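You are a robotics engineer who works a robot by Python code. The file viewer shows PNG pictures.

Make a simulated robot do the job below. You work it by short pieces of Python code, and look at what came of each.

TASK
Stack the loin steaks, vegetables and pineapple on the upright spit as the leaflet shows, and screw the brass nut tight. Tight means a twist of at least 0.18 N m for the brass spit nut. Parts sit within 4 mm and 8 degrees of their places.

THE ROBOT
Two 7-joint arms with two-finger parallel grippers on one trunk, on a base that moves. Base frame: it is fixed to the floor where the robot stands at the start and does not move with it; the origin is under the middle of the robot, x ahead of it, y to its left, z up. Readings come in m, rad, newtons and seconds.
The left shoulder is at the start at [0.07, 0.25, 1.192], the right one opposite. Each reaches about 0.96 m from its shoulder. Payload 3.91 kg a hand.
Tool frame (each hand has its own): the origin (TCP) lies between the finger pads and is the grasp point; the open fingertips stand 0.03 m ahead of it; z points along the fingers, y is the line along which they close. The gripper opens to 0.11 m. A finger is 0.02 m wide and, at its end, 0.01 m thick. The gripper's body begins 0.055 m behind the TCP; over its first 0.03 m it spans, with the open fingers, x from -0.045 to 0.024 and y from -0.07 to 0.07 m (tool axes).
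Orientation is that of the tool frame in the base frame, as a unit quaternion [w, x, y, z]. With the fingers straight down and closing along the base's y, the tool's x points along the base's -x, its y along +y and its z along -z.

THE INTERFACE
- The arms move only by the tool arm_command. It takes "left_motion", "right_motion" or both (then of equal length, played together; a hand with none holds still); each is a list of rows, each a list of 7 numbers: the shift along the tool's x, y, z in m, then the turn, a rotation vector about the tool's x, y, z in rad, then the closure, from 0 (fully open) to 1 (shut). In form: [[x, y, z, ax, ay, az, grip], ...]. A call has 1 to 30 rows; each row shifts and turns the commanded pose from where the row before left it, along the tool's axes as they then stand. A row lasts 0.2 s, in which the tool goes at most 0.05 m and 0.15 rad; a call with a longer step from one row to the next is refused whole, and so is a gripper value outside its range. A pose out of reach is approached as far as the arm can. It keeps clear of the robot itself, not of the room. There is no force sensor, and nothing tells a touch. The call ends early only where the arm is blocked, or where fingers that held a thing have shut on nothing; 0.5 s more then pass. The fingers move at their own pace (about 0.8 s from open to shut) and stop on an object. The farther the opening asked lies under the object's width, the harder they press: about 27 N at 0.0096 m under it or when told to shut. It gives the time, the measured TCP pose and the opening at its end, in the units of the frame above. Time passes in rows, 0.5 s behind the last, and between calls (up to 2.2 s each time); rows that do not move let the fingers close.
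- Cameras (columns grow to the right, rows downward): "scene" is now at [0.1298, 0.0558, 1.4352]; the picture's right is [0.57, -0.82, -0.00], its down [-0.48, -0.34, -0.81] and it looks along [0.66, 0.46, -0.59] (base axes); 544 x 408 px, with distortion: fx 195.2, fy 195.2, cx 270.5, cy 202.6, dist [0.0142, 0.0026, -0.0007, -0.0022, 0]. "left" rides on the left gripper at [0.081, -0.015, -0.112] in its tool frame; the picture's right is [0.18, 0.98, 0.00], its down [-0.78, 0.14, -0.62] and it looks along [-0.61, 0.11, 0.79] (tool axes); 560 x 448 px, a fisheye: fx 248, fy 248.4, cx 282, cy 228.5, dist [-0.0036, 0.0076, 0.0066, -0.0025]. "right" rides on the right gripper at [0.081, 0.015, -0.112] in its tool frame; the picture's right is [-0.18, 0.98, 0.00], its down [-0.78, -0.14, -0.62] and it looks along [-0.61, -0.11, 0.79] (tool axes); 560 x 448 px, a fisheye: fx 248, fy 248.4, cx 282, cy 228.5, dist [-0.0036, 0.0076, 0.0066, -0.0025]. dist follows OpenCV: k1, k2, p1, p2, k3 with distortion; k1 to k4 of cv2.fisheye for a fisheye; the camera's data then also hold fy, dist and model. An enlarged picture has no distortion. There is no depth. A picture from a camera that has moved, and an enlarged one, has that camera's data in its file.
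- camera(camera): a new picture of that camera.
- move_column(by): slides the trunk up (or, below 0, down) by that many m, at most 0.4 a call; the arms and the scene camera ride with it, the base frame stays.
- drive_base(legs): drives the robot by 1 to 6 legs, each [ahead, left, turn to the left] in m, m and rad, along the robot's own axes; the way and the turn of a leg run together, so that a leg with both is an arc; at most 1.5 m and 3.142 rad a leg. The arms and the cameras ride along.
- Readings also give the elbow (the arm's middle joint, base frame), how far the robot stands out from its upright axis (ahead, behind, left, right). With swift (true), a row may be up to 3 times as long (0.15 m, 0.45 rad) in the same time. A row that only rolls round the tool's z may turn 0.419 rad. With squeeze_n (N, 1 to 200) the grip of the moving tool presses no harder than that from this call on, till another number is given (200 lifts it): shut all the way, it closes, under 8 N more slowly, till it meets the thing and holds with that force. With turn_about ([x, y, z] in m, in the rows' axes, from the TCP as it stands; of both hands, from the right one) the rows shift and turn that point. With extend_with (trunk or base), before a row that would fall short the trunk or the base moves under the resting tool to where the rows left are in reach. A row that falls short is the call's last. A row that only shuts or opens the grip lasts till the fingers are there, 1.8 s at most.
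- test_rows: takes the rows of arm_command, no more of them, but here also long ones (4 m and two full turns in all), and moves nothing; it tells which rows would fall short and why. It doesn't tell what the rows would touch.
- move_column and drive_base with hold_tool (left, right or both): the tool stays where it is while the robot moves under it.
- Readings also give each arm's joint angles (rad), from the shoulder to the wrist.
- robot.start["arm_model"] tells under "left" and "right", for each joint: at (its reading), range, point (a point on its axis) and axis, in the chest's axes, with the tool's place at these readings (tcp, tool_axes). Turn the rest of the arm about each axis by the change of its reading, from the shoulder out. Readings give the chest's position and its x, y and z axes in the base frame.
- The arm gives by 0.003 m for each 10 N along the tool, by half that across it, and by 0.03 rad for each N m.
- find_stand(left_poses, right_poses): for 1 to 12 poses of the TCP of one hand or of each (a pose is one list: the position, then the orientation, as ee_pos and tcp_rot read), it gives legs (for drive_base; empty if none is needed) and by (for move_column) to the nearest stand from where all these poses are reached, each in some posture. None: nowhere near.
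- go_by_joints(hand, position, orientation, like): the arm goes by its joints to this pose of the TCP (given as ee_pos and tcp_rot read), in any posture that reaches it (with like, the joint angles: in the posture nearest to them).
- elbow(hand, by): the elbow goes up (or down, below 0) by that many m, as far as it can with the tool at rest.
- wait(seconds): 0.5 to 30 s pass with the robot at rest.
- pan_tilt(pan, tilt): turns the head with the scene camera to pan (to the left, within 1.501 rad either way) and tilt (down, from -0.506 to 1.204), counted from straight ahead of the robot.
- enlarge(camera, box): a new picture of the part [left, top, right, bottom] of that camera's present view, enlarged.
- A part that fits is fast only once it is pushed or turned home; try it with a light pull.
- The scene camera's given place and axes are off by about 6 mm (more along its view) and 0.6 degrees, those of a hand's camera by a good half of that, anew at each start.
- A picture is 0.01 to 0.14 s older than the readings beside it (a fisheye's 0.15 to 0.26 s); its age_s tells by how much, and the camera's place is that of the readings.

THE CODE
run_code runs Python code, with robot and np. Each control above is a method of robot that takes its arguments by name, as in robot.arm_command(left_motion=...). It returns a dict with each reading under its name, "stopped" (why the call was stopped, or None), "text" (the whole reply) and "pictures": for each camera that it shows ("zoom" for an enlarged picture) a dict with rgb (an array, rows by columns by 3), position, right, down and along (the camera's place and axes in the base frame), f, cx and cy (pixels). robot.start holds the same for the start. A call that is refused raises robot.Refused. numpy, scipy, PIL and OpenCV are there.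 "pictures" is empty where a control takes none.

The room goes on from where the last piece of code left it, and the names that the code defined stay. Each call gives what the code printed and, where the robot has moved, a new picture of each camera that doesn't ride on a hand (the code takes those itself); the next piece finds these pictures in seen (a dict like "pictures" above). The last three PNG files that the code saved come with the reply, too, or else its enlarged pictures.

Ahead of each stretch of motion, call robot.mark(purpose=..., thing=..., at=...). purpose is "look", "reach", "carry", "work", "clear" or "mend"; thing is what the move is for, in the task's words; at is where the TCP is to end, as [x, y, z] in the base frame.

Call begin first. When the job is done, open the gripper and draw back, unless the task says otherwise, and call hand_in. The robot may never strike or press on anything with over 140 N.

Request:
begin()

```text
The code runs in /workdir/runs/start0.
clock: 0.0
left_ee_pos: [0.364, 0.4463, 1.1533]
left_tcp_rot: [-0.001, 0.0, 1.0, -0.001]
left_grip_width: 0.1099
left_joint angles: [1.033, 1.566, -0.546, 2.217, 1.874, -1.955, 0.709]
left_elbow: [0.0919, 0.6482, 1.201]
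right_ee_pos: [0.4182, 0.0701, 1.1348]
right_tcp_rot: [-0.001, -0.001, 1.0, 0.0]
right_grip_width: 0.1101
right_joint angles: [1.646, 0.138, -1.281, 1.88, -1.405, 1.831, -1.368]
right_elbow: [0.4648, -0.2875, 1.2287]
trunk travel left (down, up): [-0.627, 0.313]
robot x, y, heading: [0.0018, 0.0041, 0.001]
stands out: [0.537, 0.29, 0.725, 0.355]
chest position: [0.0038, 0.0023, 1.1913]
chest axes: [[1.0, 0.0, -0.003], [0.0, 1.0, -0.0019], [0.003, 0.0019, 1.0]]
head pan, tilt: [0.613, 0.628]
at 0 s; pictures: scene
```

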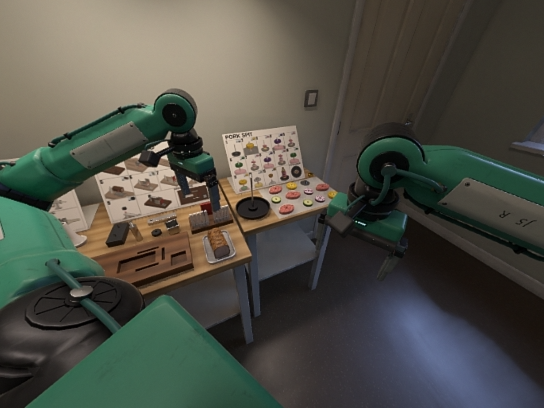

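```python
from PIL import Image
import json
s=robot.start
print({k:v for k,v in s.items() if k not in('pictures','text')})
def save(p,name):
    Image.fromarray(np.asarray(p['rgb']).astype('uint8')).save(name)
r=robot.enlarge(camera='scene',box=[215,120,310,195]); z=r['pictures']['zoom']; save(z,'a.png'); print({k:v for k,v in z.items() if k!='rgb'}, z['rgb'].shape)
r=robot.enlarge(camera='scene',box=[225,160,345,240]); z2=r['pictures']['zoom']; save(z2,'b.png')
print(r['text'])
```

```text
{'stopped': None, 'clock': 0.0, 'left_ee_pos': [0.364, 0.4463, 1.1533], 'left_tcp_rot': [-0.001, 0.0, 1.0, -0.001], 'left_grip_width': 0.1099, 'left_joint angles': [1.033, 1.566, -0.546, 2.217, 1.874, -1.955, 0.709], 'left_elbow': [0.0919, 0.6482, 1.201], 'right_ee_pos': [0.4182, 0.0701, 1.1348], 'right_tcp_rot': [-0.001, -0.001, 1.0, 0.0], 'right_grip_width': 0.1101, 'right_joint angles': [1.646, 0.138, -1.281, 1.88, -1.405, 1.831, -1.368], 'right_elbow': [0.4648, -0.2875, 1.2287], 'trunk travel left (down, up)': [-0.627, 0.313], 'robot x, y, heading': [0.0018, 0.0041, 0.001], 'stands out': [0.537, 0.29, 0.725, 0.355], 'chest position': [0.0038, 0.0023, 1.1913], 'chest axes': [[1.0, 0.0, -0.003], [0.0, 1.0, -0.0019], [0.003, 0.0019, 1.0]], 'head pan, tilt': [0.613, 0.628], 'arm_model': {'left': {'at': [1.03271, 1.56626, -0.54646, 2.21622, 1.87448, -1.95425, 0.70773], 'range': [[-1.15192, 2.96706], [-0.40143, 2.56563], [-2.56563, 2.56563], [0.03491, 2.51327], [-2.86234, 2.86234], [-2.00713, 2.00713], [-3.00197, 3.00197]], 'point': [[0.0664, 0.1721, 0.0009], [0.0664, 0.2477, 0.001], [0.0669, 0.3677, 0.001], [0.0857, 0.6476, 0.0102], [0.1796, 0.5921, 0.0604], [0.3564, 0.44, 0.1549], [0.3566, 0.4402, 0.0999]], 'axis': [[0.0, -1.0, -0.0019], [0.51, -0.0016, 0.8602], [-0.004, -1.0, 0.0004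], [0.4699, -0.0022, -0.8827], [-0.7027, 0.6042, -0.3757], [-0.6502, -0.7597, -0.0054], [-0.0048, -0.003, 1.0]], 'slides': [False, False, False, False, False, False, False], 'tcp': [0.3573, 0.4406, -0.0351], 'tool_axes': [[-1.0, 0.0001, -0.0048], [0.0001, 1.0, 0.003], [0.0048, 0.003, -1.0]]}, 'right': {'at': [1.64654, 0.13858, -1.28107, 1.87972, -1.40534, 1.8312, -1.36834], 'range': [[-1.15192, 2.96706], [-0.40143, 2.56563], [-2.56563, 2.56563], [0.03491, 2.51327], [-2.86234, 2.86234], [-2.00713, 2.00713], [-3.00197, 3.00197]], 'point': [[0.0664, -0.1767, 0.0002], [0.0664, -0.2523, 0.0], [0.1849, -0.2689, 0.0094], [0.4636, -0.2886, 0.0371], [0.4598, -0.1735, 0.0711], [0.4105, 0.0644, 0.1363], [0.4108, 0.0646, 0.0813]], 'axis': [[0.0, -1.0, -0.0019], [0.0787, 0.0019, -0.9969], [0.9873, -0.1382, 0.0777], [-0.1148, -0.2848, 0.9517], [-0.196, 0.9457, 0.2594], [-0.9795, -0.2016, -0.0053], [0.0049, 0.003, -1.0]], 'slides': [False, False, False, False, False, False, False], 'tcp': [0.4114, 0.065, -0.0537], 'tool_axes': [[-1.0, -0.0006, -0.0049], [-0.0006, 1.0, 0.003], [0.0049, 0.003, -1.0]]}}}
{'position': array([0.1298, 0.0558, 1.4352]), 'right': array([ 5.749e-01, -8.183e-01, -2.000e-04]), 'down': array([-0.4832, -0.3393, -0.8071]), 'along': array([ 0.6603,  0.464 , -0.5904]), 'f': 1068.8, 'cx': 315.3, 'cy': 450.8, 'age_s': 0.021} (410, 544, 3)
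4.54 times; it has an f, cx and cy of its own
at 0 s; pictures: a.png, b.png
```

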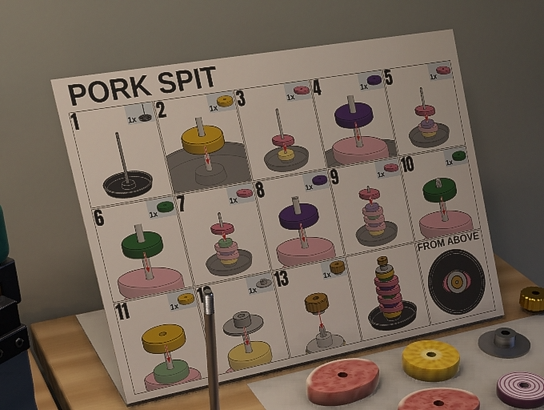

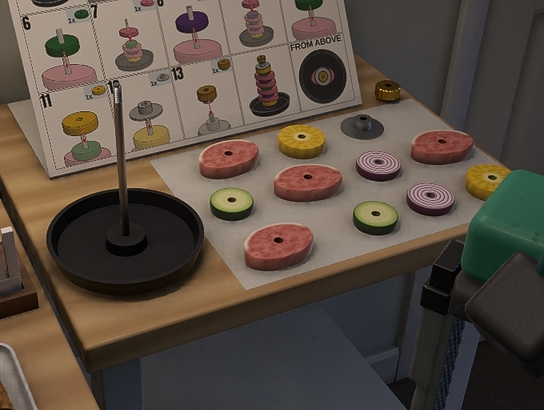

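```python
import cv2
from scipy.spatial.transform import Rotation as R
def ray(p,u,v):
    f=p['f']; fy=p.get('fy',f)
    K=np.array([[f,0,p['cx']],[0,fy,p['cy']],[0,0,1]],float)
    pt=np.array([[[u,v]]],float)
    if 'dist' in p and p['dist'] is not None:
        if 'fish' in str(p.get('model','')):
            n=cv2.fisheye.undistortPoints(pt,K,np.array(p['dist'],float))[0,0]
        else:
            n=cv2.undistortPoints(pt,K,np.array(p['dist'],float))[0,0]
    else: n=np.array([(u-p['cx'])/f,(v-p['cy'])/fy])
    d=n[0]*np.array(p['right'])+n[1]*np.array(p['down'])+np.array(p['along'])
    return np.array(p['position'],float), d/np.linalg.norm(d)
def onz(p,u,v,z):
    o,d=ray(p,u,v); return o+d*(z-o[2])/d[2]
np.set_printoptions(precision=4,suppress=True,linewidth=150)
S0=robot.camera(camera='scene')['pictures']['scene']
print({k:v for k,v in S0.items() if k!='rgb'})
for zt in (0.7,0.75,0.8,0.85):
    print(zt,[onz(z2,u,v,zt)[:2] for u,v in [(85,345),(125,250),(388,95),(490,185),(460,235)]])
for uv in [(254,313),(249,342),(313,289)]: print(onz(S0,*uv,0))
L=robot.camera(camera='left')['pictures']['left']; Rr=robot.camera(camera='right')['pictures']['right']
save(L,'a.png'); save(Rr,'b.png')
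z3=robot.enlarge(camera='scene',box=[60,110,380,350])['pictures']['zoom']; save(z3,'c.png')
Z0a,Z0b=z,z2
print({k:v for k,v in L.items() if k!='rgb'})
```

```text
{'position': array([0.1298, 0.0558, 1.4352]), 'right': array([ 0.5749, -0.8183, -0.0002]), 'down': array([-0.4832, -0.3393, -0.8071]), 'along': array([ 0.6603,  0.464 , -0.5904]), 'f': 195.2, 'cx': 270.5, 'cy': 202.6, 'fy': 195.2, 'dist': array([ 0.0142,  0.0026, -0.0007, -0.0022,  0.    ]), 'model': 'radial', 'age_s': 0.021}
0.7 [array([0.6615, 0.6026]), array([0.8278, 0.6782]), array([1.4246, 0.5799]), array([1.2579, 0.3349]), array([1.1166, 0.3243])]
0.75 [array([0.6253, 0.5654]), array([0.7803, 0.6359]), array([1.3365, 0.5443]), array([1.1811, 0.3159]), array([1.0495, 0.306 ])]
0.8 [array([0.5892, 0.5282]), array([0.7328, 0.5935]), array([1.2485, 0.5086]), array([1.1044, 0.2969]), array([0.9824, 0.2878])]
0.85 [array([0.553, 0.491]), array([0.6854, 0.5512]), array([1.1604, 0.473 ]), array([1.0277, 0.2779]), array([0.9153, 0.2695])]
[ 0.5969  0.5243 -0.    ]
[0.4451 0.4408 0.    ]
[0.9966 0.2616 0.    ]
{'position': array([0.2831, 0.4316, 1.2642]), 'right': array([-0.1775,  0.9841,  0.0009]), 'down': array([0.7759, 0.1394, 0.6152]), 'along': array([ 0.6052,  0.1098, -0.7884]), 'f': 248.0, 'cx': 282.0, 'cy': 228.5, 'fy': 248.4, 'dist': array([-0.0036,  0.0076,  0.0066, -0.0025]), 'model': 'fisheye', 'age_s': 0.212}
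at 0 s; pictures: a.png, b.png, c.png
```

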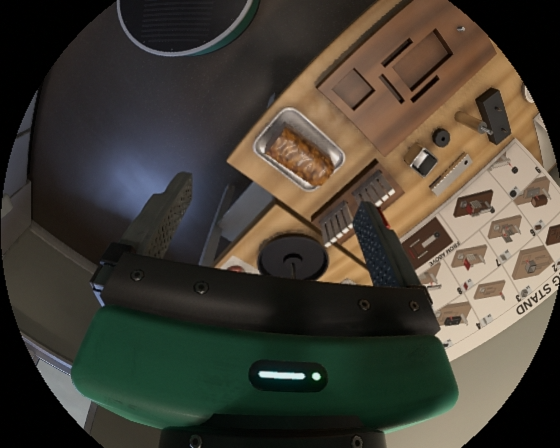

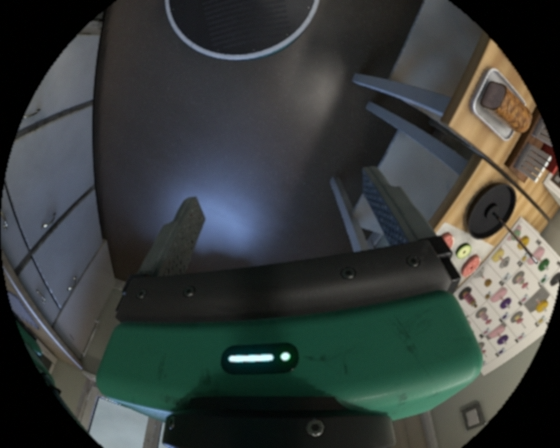

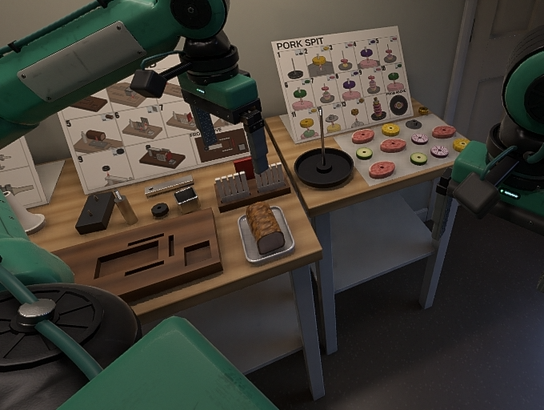

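```python
def tri(obs):
    A=np.zeros((3,3));b=np.zeros(3);rs=[]
    for p,u,v in obs:
        o,d=ray(p,u,v);M=np.eye(3)-np.outer(d,d);A+=M;b+=M@o;rs.append((o,M))
    X=np.linalg.solve(A,b); return X,[float(np.linalg.norm(M@(X-o))) for o,M in rs]
print(tri([(z2,125,236),(L,293,259),(Rr,493,212)]))
print(tri([(z3,322,250),(L,227,160),(Rr,443,113)]))
zl=robot.enlarge(camera='left',box=[200,180,360,300])['pictures']['zoom']; save(zl,'a.png')
zr=robot.enlarge(camera='right',box=[400,130,560,290])['pictures']['zoom']; save(zr,'b.png')
```

```text
(array([0.6534, 0.5229, 0.8903]), [0.008739284271807281, 0.004724413182677475, 0.004278587175367336])
(array([0.4499, 0.3627, 0.8648]), [0.012313994222770536, 0.008369140047014192, 0.020323613614239847])
at 0 s; pictures: a.png, b.png
```

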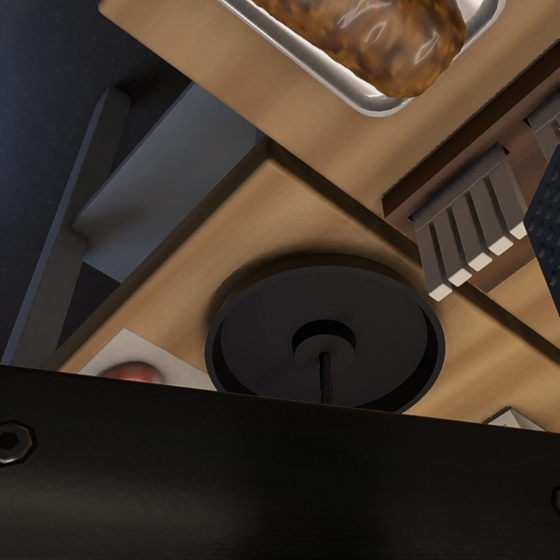

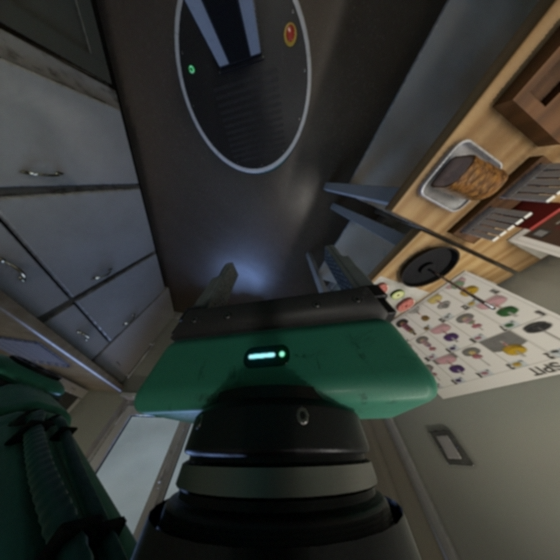

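```python
print('cab floor',[onz(zr,u,v,0)[:2] for u,v in [(100,20),(135,185),(165,290),(172,310)]])
print('base',[onz(zr,u,v,0.25)[:2] for u,v in [(255,172),(176,50),(311,80)]])
print('legs',[onz(zr,u,v,0)[:2] for u,v in [(326,187),(332,207),(309,255)]])
print(tri([(z2,125,234),(zl,324,349),(zr,427,270)]))
print(tri([(z2,84,349),(zl,270,155)]))
print(tri([(z3,322,250),(zl,103,10)]))
zt=0.865
for nm,uv in dict(corner=(84,349),edge=(460,230),spit=(125,250),nut=(388,95),pine2=(490,185),st1=(278,252),st2=(307,188),st3=(228,163),st4=(443,150),wash=(362,128),leafL=(52,175),leafR=(360,105)).items():
    P=onz(z2,*uv,zt); print(nm,P)
```

```text
cab floor [array([-0.3983, -0.6496]), array([ 0.1783, -1.0239]), array([ 1.1914, -1.5722]), array([ 1.563 , -1.7528])]
base [array([ 0.2822, -0.0543]), array([-0.1453, -0.259 ]), array([0.0243, 0.281 ])]
legs [array([0.4542, 0.4293]), array([0.6041, 0.4841]), array([1.0207, 0.2737])]
(array([0.6613, 0.5258, 0.8886]), [0.007507737050599282, 0.002909907088558175, 0.004807346245030934])
(array([0.5239, 0.465 , 0.8808]), [0.0020646860196483693, 0.002064686019648389])
(array([0.4586, 0.3691, 0.8705]), [0.00038575646612165035, 0.00038575646612162216])
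corner [0.5378 0.4772 0.865 ]
edge [0.9035 0.2674 0.865 ]
spit [0.6711 0.5385 0.865 ]
nut [1.134  0.4623 0.865 ]
pine2 [1.0047 0.2722 0.865 ]
st1 [0.7595 0.4069 0.865 ]
st2 [0.8788 0.4409 0.865 ]
st3 [0.8707 0.544  0.865 ]
st4 [1.0451 0.3464 0.865 ]
wash [1.0357 0.451  0.865 ]
leafL [0.7314 0.6975 0.865 ]
leafR [1.0877 0.4804 0.865 ]
at 0 s; pictures: none, as the robot has not moved
```

```python
def proj(p,X):
    X=np.atleast_2d(np.array(X,float))-np.array(p['position'])
    c=np.stack([X@np.array(p['right']),X@np.array(p['down']),X@np.array(p['along'])],1)
    f=p['f']; fy=p.get('fy',f)
    K=np.array([[f,0,p['cx']],[0,fy,p['cy']],[0,0,1]],float)
    if p.get('dist') is not None:
        if 'fish' in str(p.get('model','')):
            r=np.hypot(c[:,0],c[:,1]); th=np.arctan2(r,c[:,2]); k=p['dist']
            td=th*(1+k[0]*th**2+k[1]*th**4+k[2]*th**6+k[3]*th**8)
            out=np.stack([f*td*c[:,0]/np.maximum(r,1e-12)+p['cx'],fy*td*c[:,1]/np.maximum(r,1e-12)+p['cy']],1)
        else:
            out=cv2.projectPoints(c,np.zeros(3),np.zeros(3),K,np.array(p['dist'],float))[0][:,0]
    else: out=np.stack([f*c[:,0]/c[:,2]+p['cx'],fy*c[:,1]/c[:,2]+p['cy']],1)
    return out if len(out)>1 else out[0]
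def zoom(cam,u,v,w):
    h=w*(0.75 if cam=='scene' else 0.8)
    return robot.enlarge(camera=cam,box=[float(u-w/2),float(v-h/2),float(u+w/2),float(v+h/2)])['pictures']['zoom']
def save(p,name,k=1):
    im=Image.fromarray(np.asarray(p['rgb'] if isinstance(p,dict) else p).astype('uint8'))
    if k!=1: im=im.resize((int(im.width*k),int(im.height*k)),Image.LANCZOS)
    im.save(name)
a=zoom('scene',289,175,36); save(a,'a.png',1.5)
b=zoom('scene',290,198,56); save(b,'b.png',1.5)
c=zoom('scene',252,196,64); save(c,'c.png',1.5); Z0spit=c
```

```text
at 0 s; pictures: a.png, b.png, c.png
```

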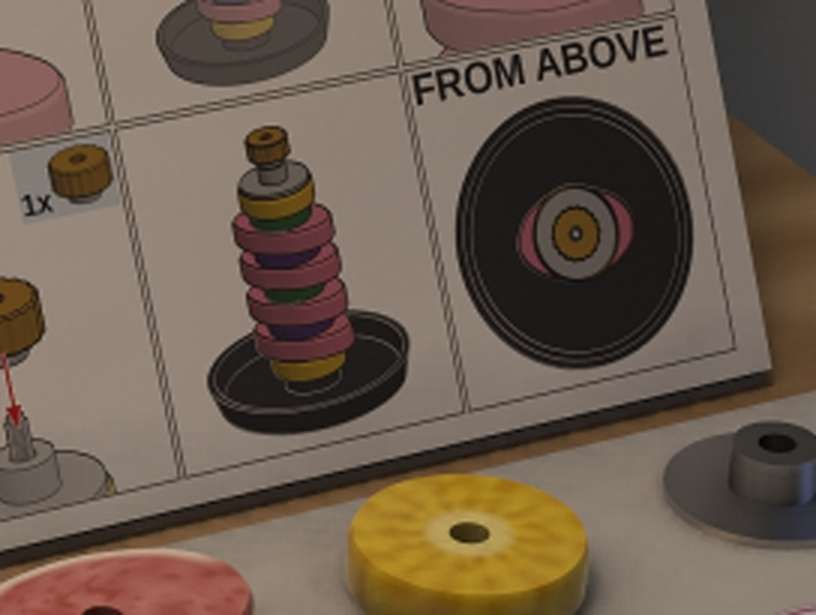

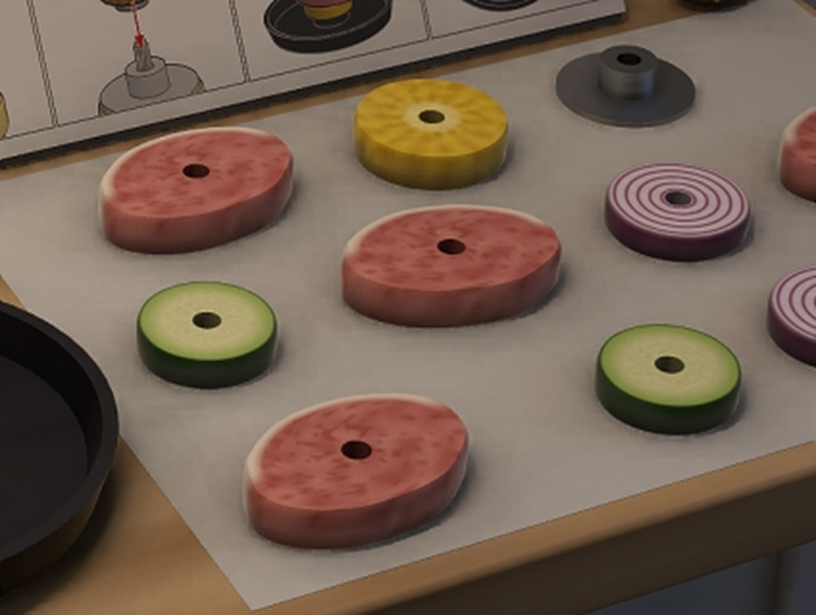

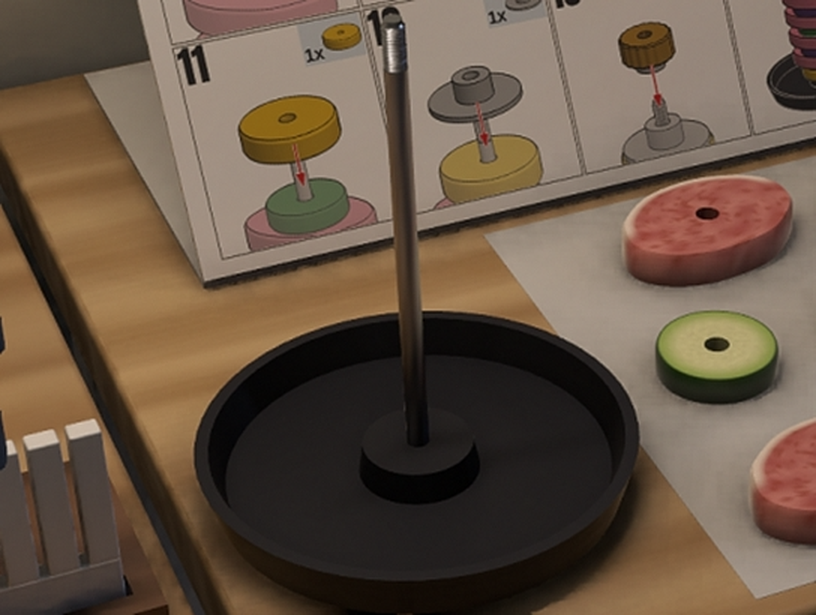

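```python
base=onz(c,418/1.5,441/1.5,0.893); print(base)
o,d=ray(c,392/1.5,16/1.5); s_=np.dot(base[:2]-o[:2],d[:2])/np.dot(d[:2],d[:2]); print('tip',o+s_*d)
a=zoom('scene',182,170,130); save(a,'a.png',1.5); GZ1=a
b=zoom('scene',370,225,150); save(b,'b.png',1.5); GZ2=b
cc=zoom('scene',251,176,14); save(cc,'c.png',1.5)
AM=robot.start['arm_model']
def fk(arm,q):
    m=AM[arm]; T=np.eye(4); pts=[]
    for i in range(7):
        a=np.array(m['axis'][i]);a/=np.linalg.norm(a);p=np.array(m['point'][i])
        pts.append(T[:3,:3]@p+T[:3,3])
        Ti=np.eye(4);Ti[:3,:3]=R.from_rotvec(a*(q[i]-m['at'][i])).as_matrix();Ti[:3,3]=p-Ti[:3,:3]@p
        T=T@Ti
    return T[:3,:3]@np.array(m['tcp'])+T[:3,3], T[:3,:3]@np.array(m['tool_axes']).T, np.array(pts)
from scipy.optimize import least_squares
def ik(arm,P,Rm,q0,w=0.01):
    rg=np.array(AM[arm]['range'])
    def f(q):
        p,r,_=fk(arm,q); return np.r_[(p-P)*5,R.from_matrix(r@Rm.T).as_rotvec(),w*(q-q0)]
    s=least_squares(f,np.clip(q0,rg[:,0]+1e-3,rg[:,1]-1e-3),bounds=(rg[:,0],rg[:,1])); return s.x,np.linalg.norm(s.fun[:6])
def Rtool(yaw,th):
    # fingers lean towards 'yaw' (deg) by th (deg) from straight down; camera on the trailing side
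    return R.from_euler('z',yaw,degrees=True).as_matrix()@R.from_euler('y',-th,degrees=True).as_matrix()@np.diag([-1.,1,-1])
q=np.array(AM['right']['at'])
for P,yw,th in [((0.62,-0.15,0.9),90,40),((0.518,0.1,1.1),90,40),((0.518,0.1,0.92),90,40),((0.46,-0.32,0.9),90,40),((0.687,-0.323,0.9),90,0),((0.518,0.112,1.1),90,0),((0.518,0.112,1.1),0,0)]:
    q,e=ik('right',np.array(P)-[0,0,1.19],Rtool(yw,th),q); print(P,q,round(e,4),fk('right',q)[2][3]+[0,0,1.19])
```

```text
[0.6652 0.5309 0.893 ]
tip [0.6658 0.5302 1.063 ]
(0.62, -0.15, 0.9) [ 1.8759  0.5464 -2.5656  1.5946 -2.8623 -0.5111 -2.0666] 0.1889 [ 0.4026 -0.451   1.2791]
(0.518, 0.1, 1.1) [ 2.4256  0.0101 -2.4889  1.802  -2.6691 -0.4551 -1.5192] 0.0001 [ 0.3402 -0.2447  1.4824]
(0.518, 0.1, 0.92) [ 2.0024  0.0295 -2.4718  1.76   -2.7662 -0.1723 -1.6978] 0.0001 [ 0.4361 -0.2519  1.3444]
(0.46, -0.32, 0.9) [ 1.8028  1.2128 -2.5656  1.9859 -2.8623 -0.3182 -2.5974] 0.5391 [ 0.2166 -0.6232  1.2081]
(0.687, -0.323, 0.9) [ 1.9596  0.6081 -2.5656  1.7555 -2.0557  0.677  -3.002 ] 0.6115 [ 0.382  -0.4721  1.3019]
(0.518, 0.112, 1.1) [ 1.6165  0.0458 -1.3717  1.595  -1.5695  1.7663 -3.002 ] 0.1915 [ 0.4663 -0.251   1.2135]
(0.518, 0.112, 1.1) [ 1.6264  0.0373 -1.3826  1.509  -1.5232  1.7661 -1.6597] 0.0002 [ 0.466  -0.2476  1.2173]
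at 0 s; pictures: a.png, b.png, c.png
```

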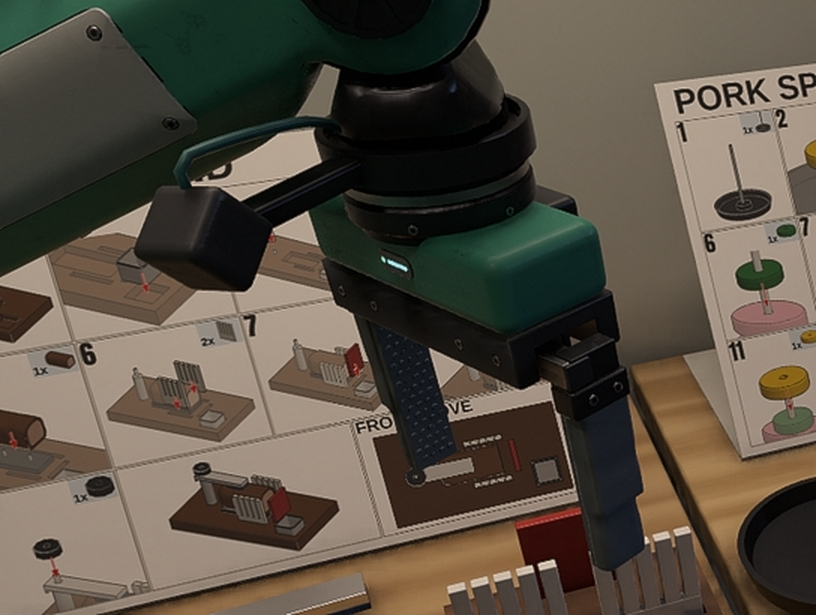

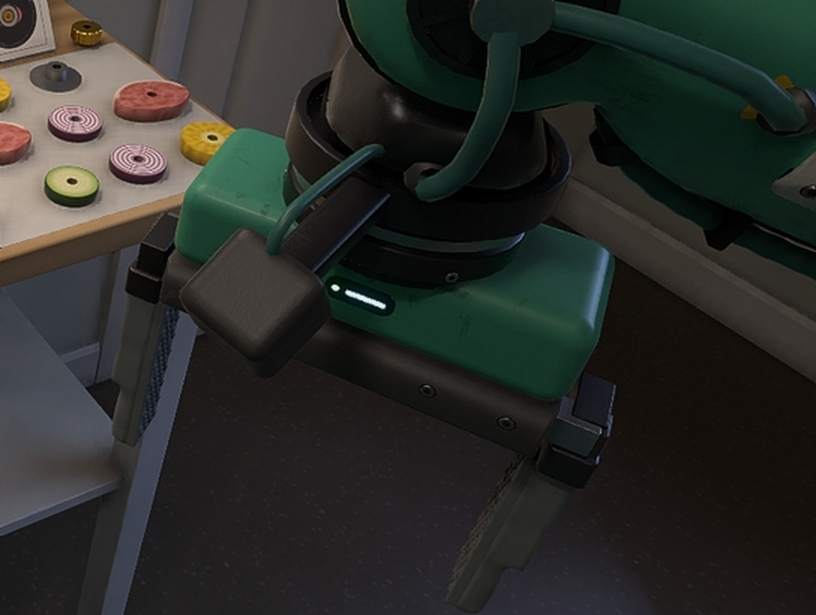

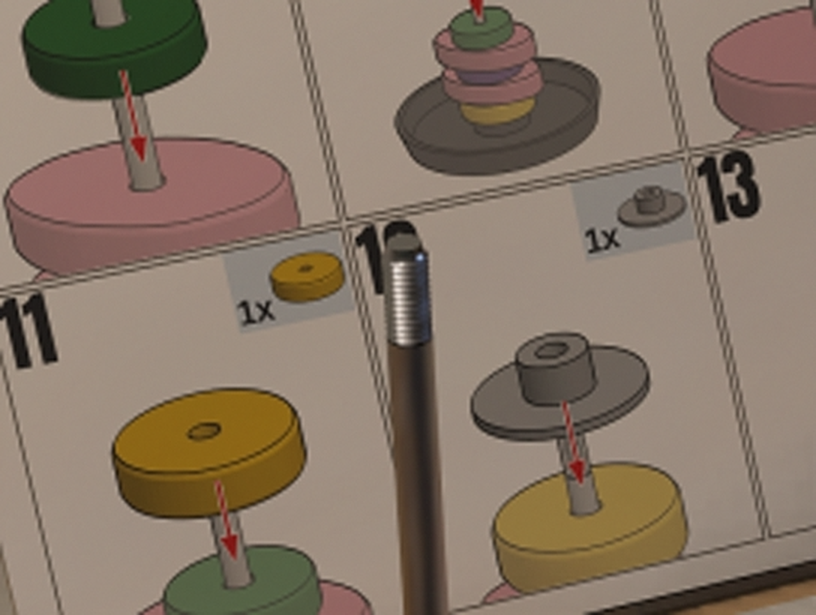

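```python
th=np.radians(60)
d=np.array([0.512,0.0275])-[0.002,0.004]
c_,s_=np.cos(-th/2),np.sin(-th/2)
al=np.array([[c_,-s_],[s_,c_]])@d/(2*np.sin(th/2)/th); print(al)
robot.mark(purpose='reach',thing='pineapple slice on the spit table',at=[0.66,0.42,1.135])
r=robot.drive_base(legs=[[float(al[0]),float(al[1]),float(th)]]); print(r['text'])
r=robot.pan_tilt(pan=-0.05,tilt=0.80); print(r['text']); last=r
```

```text
[ 0.4748 -0.2457]
clock: 3.2
left_ee_pos: [0.3023, 0.5626, 1.153]
left_tcp_rot: [0.001, -0.504, 0.864, 0.0]
left_grip_width: 0.1099
left_joint angles: [1.031, 1.569, -0.546, 2.217, 1.876, -1.953, 0.707]
left_elbow: [-0.0102, 0.4247, 1.2011]
right_ee_pos: [0.6551, 0.4231, 1.1367]
right_tcp_rot: [0.0, -0.504, 0.864, -0.001]
right_grip_width: 0.1101
right_joint angles: [1.648, 0.136, -1.281, 1.88, -1.403, 1.833, -1.367]
right_elbow: [0.9897, 0.289, 1.2315]
trunk travel left (down, up): [-0.627, 0.313]
robot x, y, heading: [0.5095, 0.0285, 1.055]
stands out: [0.536, 0.29, 0.726, 0.354]
chest position: [0.5103, 0.0303, 1.1919]
chest axes: [[0.4934, 0.8698, -0.002], [-0.8698, 0.4934, -0.0023], [-0.001, 0.0029, 1.0]]
head pan, tilt: [0.613, 0.628]
cut short: leg 1
clock: 4.7
left_ee_pos: [0.3039, 0.5621, 1.1532]
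left_tcp_rot: [0.0, -0.504, 0.864, -0.001]
left_grip_width: 0.1099
left_joint angles: [1.031, 1.566, -0.546, 2.215, 1.876, -1.955, 0.707]
left_elbow: [-0.011, 0.4243, 1.2033]
right_ee_pos: [0.6567, 0.4247, 1.1355]
right_tcp_rot: [-0.001, -0.503, 0.864, -0.001]
right_grip_width: 0.1101
right_joint angles: [1.648, 0.138, -1.281, 1.878, -1.405, 1.833, -1.368]
right_elbow: [0.9922, 0.2923, 1.2275]
trunk travel left (down, up): [-0.627, 0.313]
robot x, y, heading: [0.5094, 0.0284, 1.055]
stands out: [0.537, 0.29, 0.725, 0.354]
chest position: [0.5114, 0.0322, 1.1911]
chest axes: [[0.4939, 0.8695, -0.003], [-0.8695, 0.4939, -0.0019], [-0.0002, 0.0036, 1.0]]
head pan, tilt: [-0.052, 0.799]
at 5 s; pictures: scene
```

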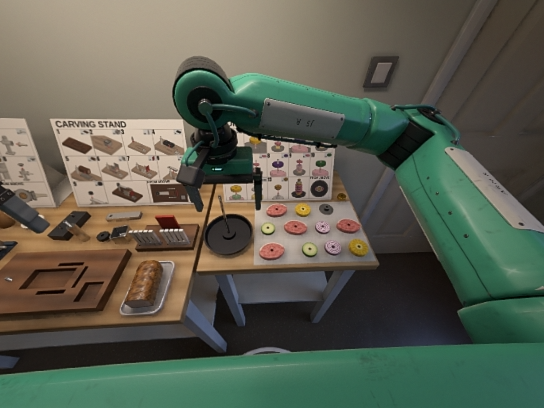

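```python
S1=robot.camera(camera='scene')['pictures']['scene']; print({k:v for k,v in S1.items() if k!='rgb'})
A1=zoom('scene',312,228,124); save(A1,'a.png',2)
B1=zoom('scene',228,224,91); save(B1,'b.png',2)
L1=robot.camera(camera='left')['pictures']['left']; R1=robot.camera(camera='right')['pictures']['right']
save(np.hstack([L1['rgb'],R1['rgb']]),'c.png')
```

```text
{'position': array([0.5808, 0.1466, 1.4201]), 'right': array([ 0.8426, -0.5385,  0.0021]), 'down': array([-0.3862, -0.6069, -0.6946]), 'along': array([ 0.3753,  0.5845, -0.7194]), 'f': 195.2, 'cx': 270.5, 'cy': 202.6, 'fy': 195.2, 'dist': array([ 0.0142,  0.0026, -0.0007, -0.0022,  0.    ]), 'model': 'radial', 'age_s': 0.029}
at 5 s; pictures: a.png, b.png, c.png
```

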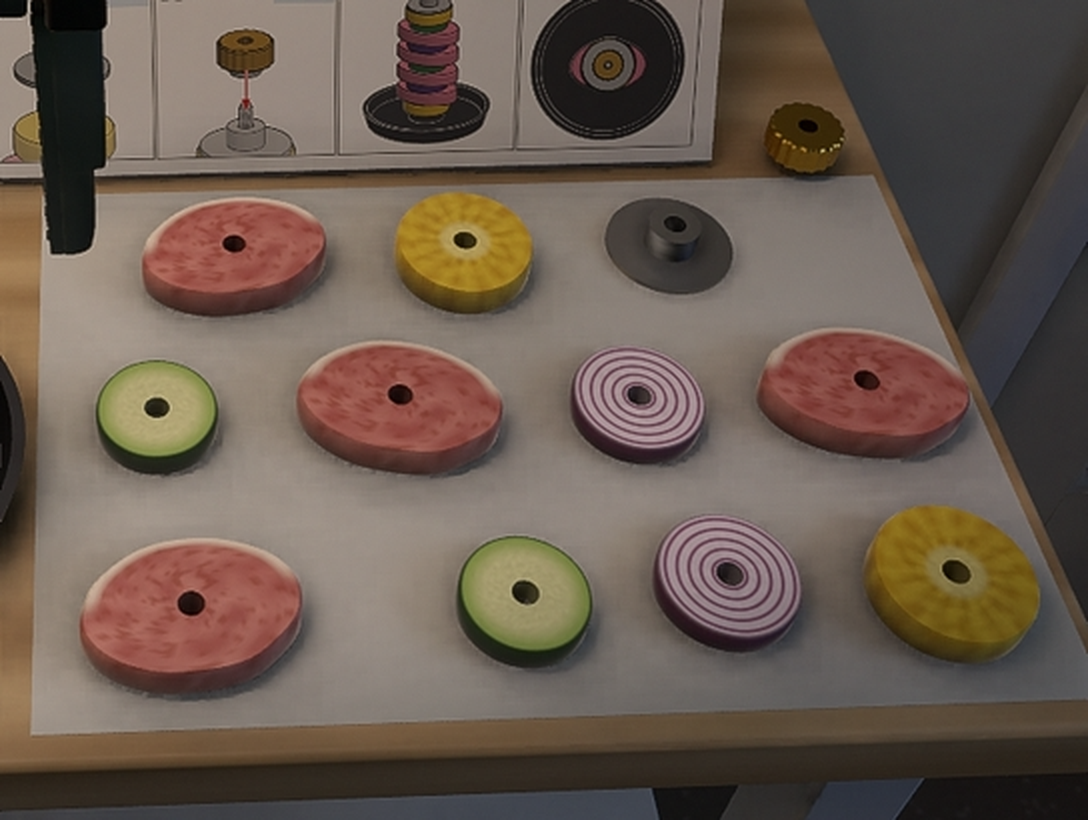

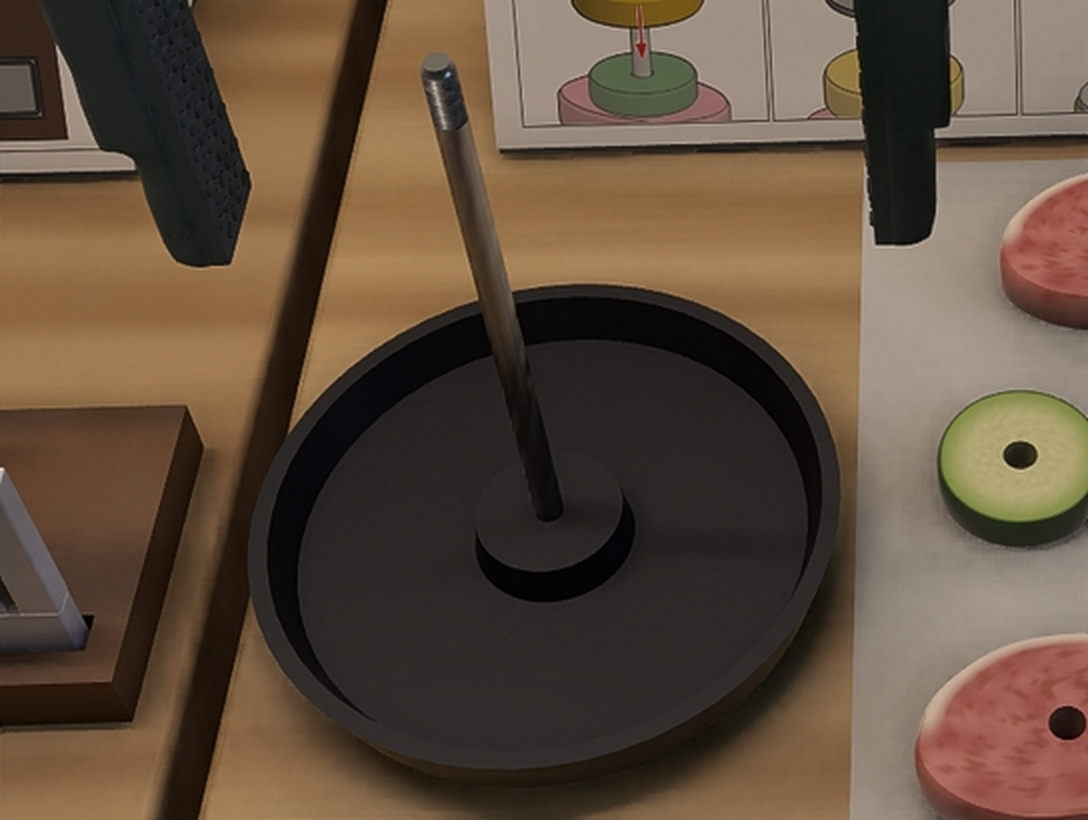

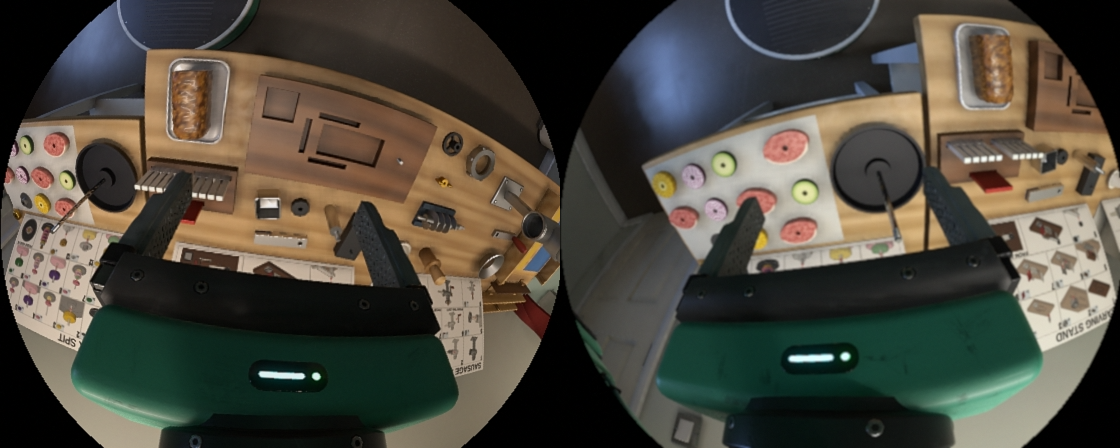

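```python
zl1=zoom('left',70,195,112); save(zl1,'a.png',2); print({k:v for k,v in zl1.items() if k!='rgb'},zl1['rgb'].shape); print({k:v for k,v in L1.items() if k!='rgb'})
zr1=zoom('right',320,190,150); save(zr1,'b.png',2); print({k:v for k,v in zr1.items() if k!='rgb'},zr1['rgb'].shape)
zr2=zoom('right',175,190,180); save(zr2,'c.png',2)
rr=robot.camera(camera='left'); print(rr.keys()); print(rr['text'])
```

```text
{'position': array([0.277 , 0.4864, 1.2635]), 'right': array([-0.9436,  0.3312, -0.0026]), 'down': array([0.2601, 0.7456, 0.6135]), 'along': array([ 0.2051,  0.5782, -0.7897]), 'f': 463.6, 'cx': 897.6, 'cy': 393.0, 'age_s': 0.219} (560, 560, 3)
{'position': array([0.277 , 0.4864, 1.2635]), 'right': array([-0.9436,  0.3312, -0.0026]), 'down': array([0.2601, 0.7456, 0.6135]), 'along': array([ 0.2051,  0.5782, -0.7897]), 'f': 248.0, 'cx': 282.0, 'cy': 228.5, 'fy': 248.4, 'dist': array([-0.0036,  0.0076,  0.0066, -0.0025]), 'model': 'fisheye', 'age_s': 0.219}
{'position': array([0.6048, 0.3625, 1.247 ]), 'right': array([-0.7686,  0.6398, -0.0026]), 'down': array([0.5032, 0.6069, 0.6152]), 'along': array([ 0.3951,  0.4715, -0.7884]), 'f': 824.2, 'cx': 130.7, 'cy': 428.1, 'age_s': 0.209} (560, 560, 3)
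dict_keys(['stopped', 'text', 'taken', 'pictures'])
taken
at 5 s; pictures: a.png, b.png, c.png
```

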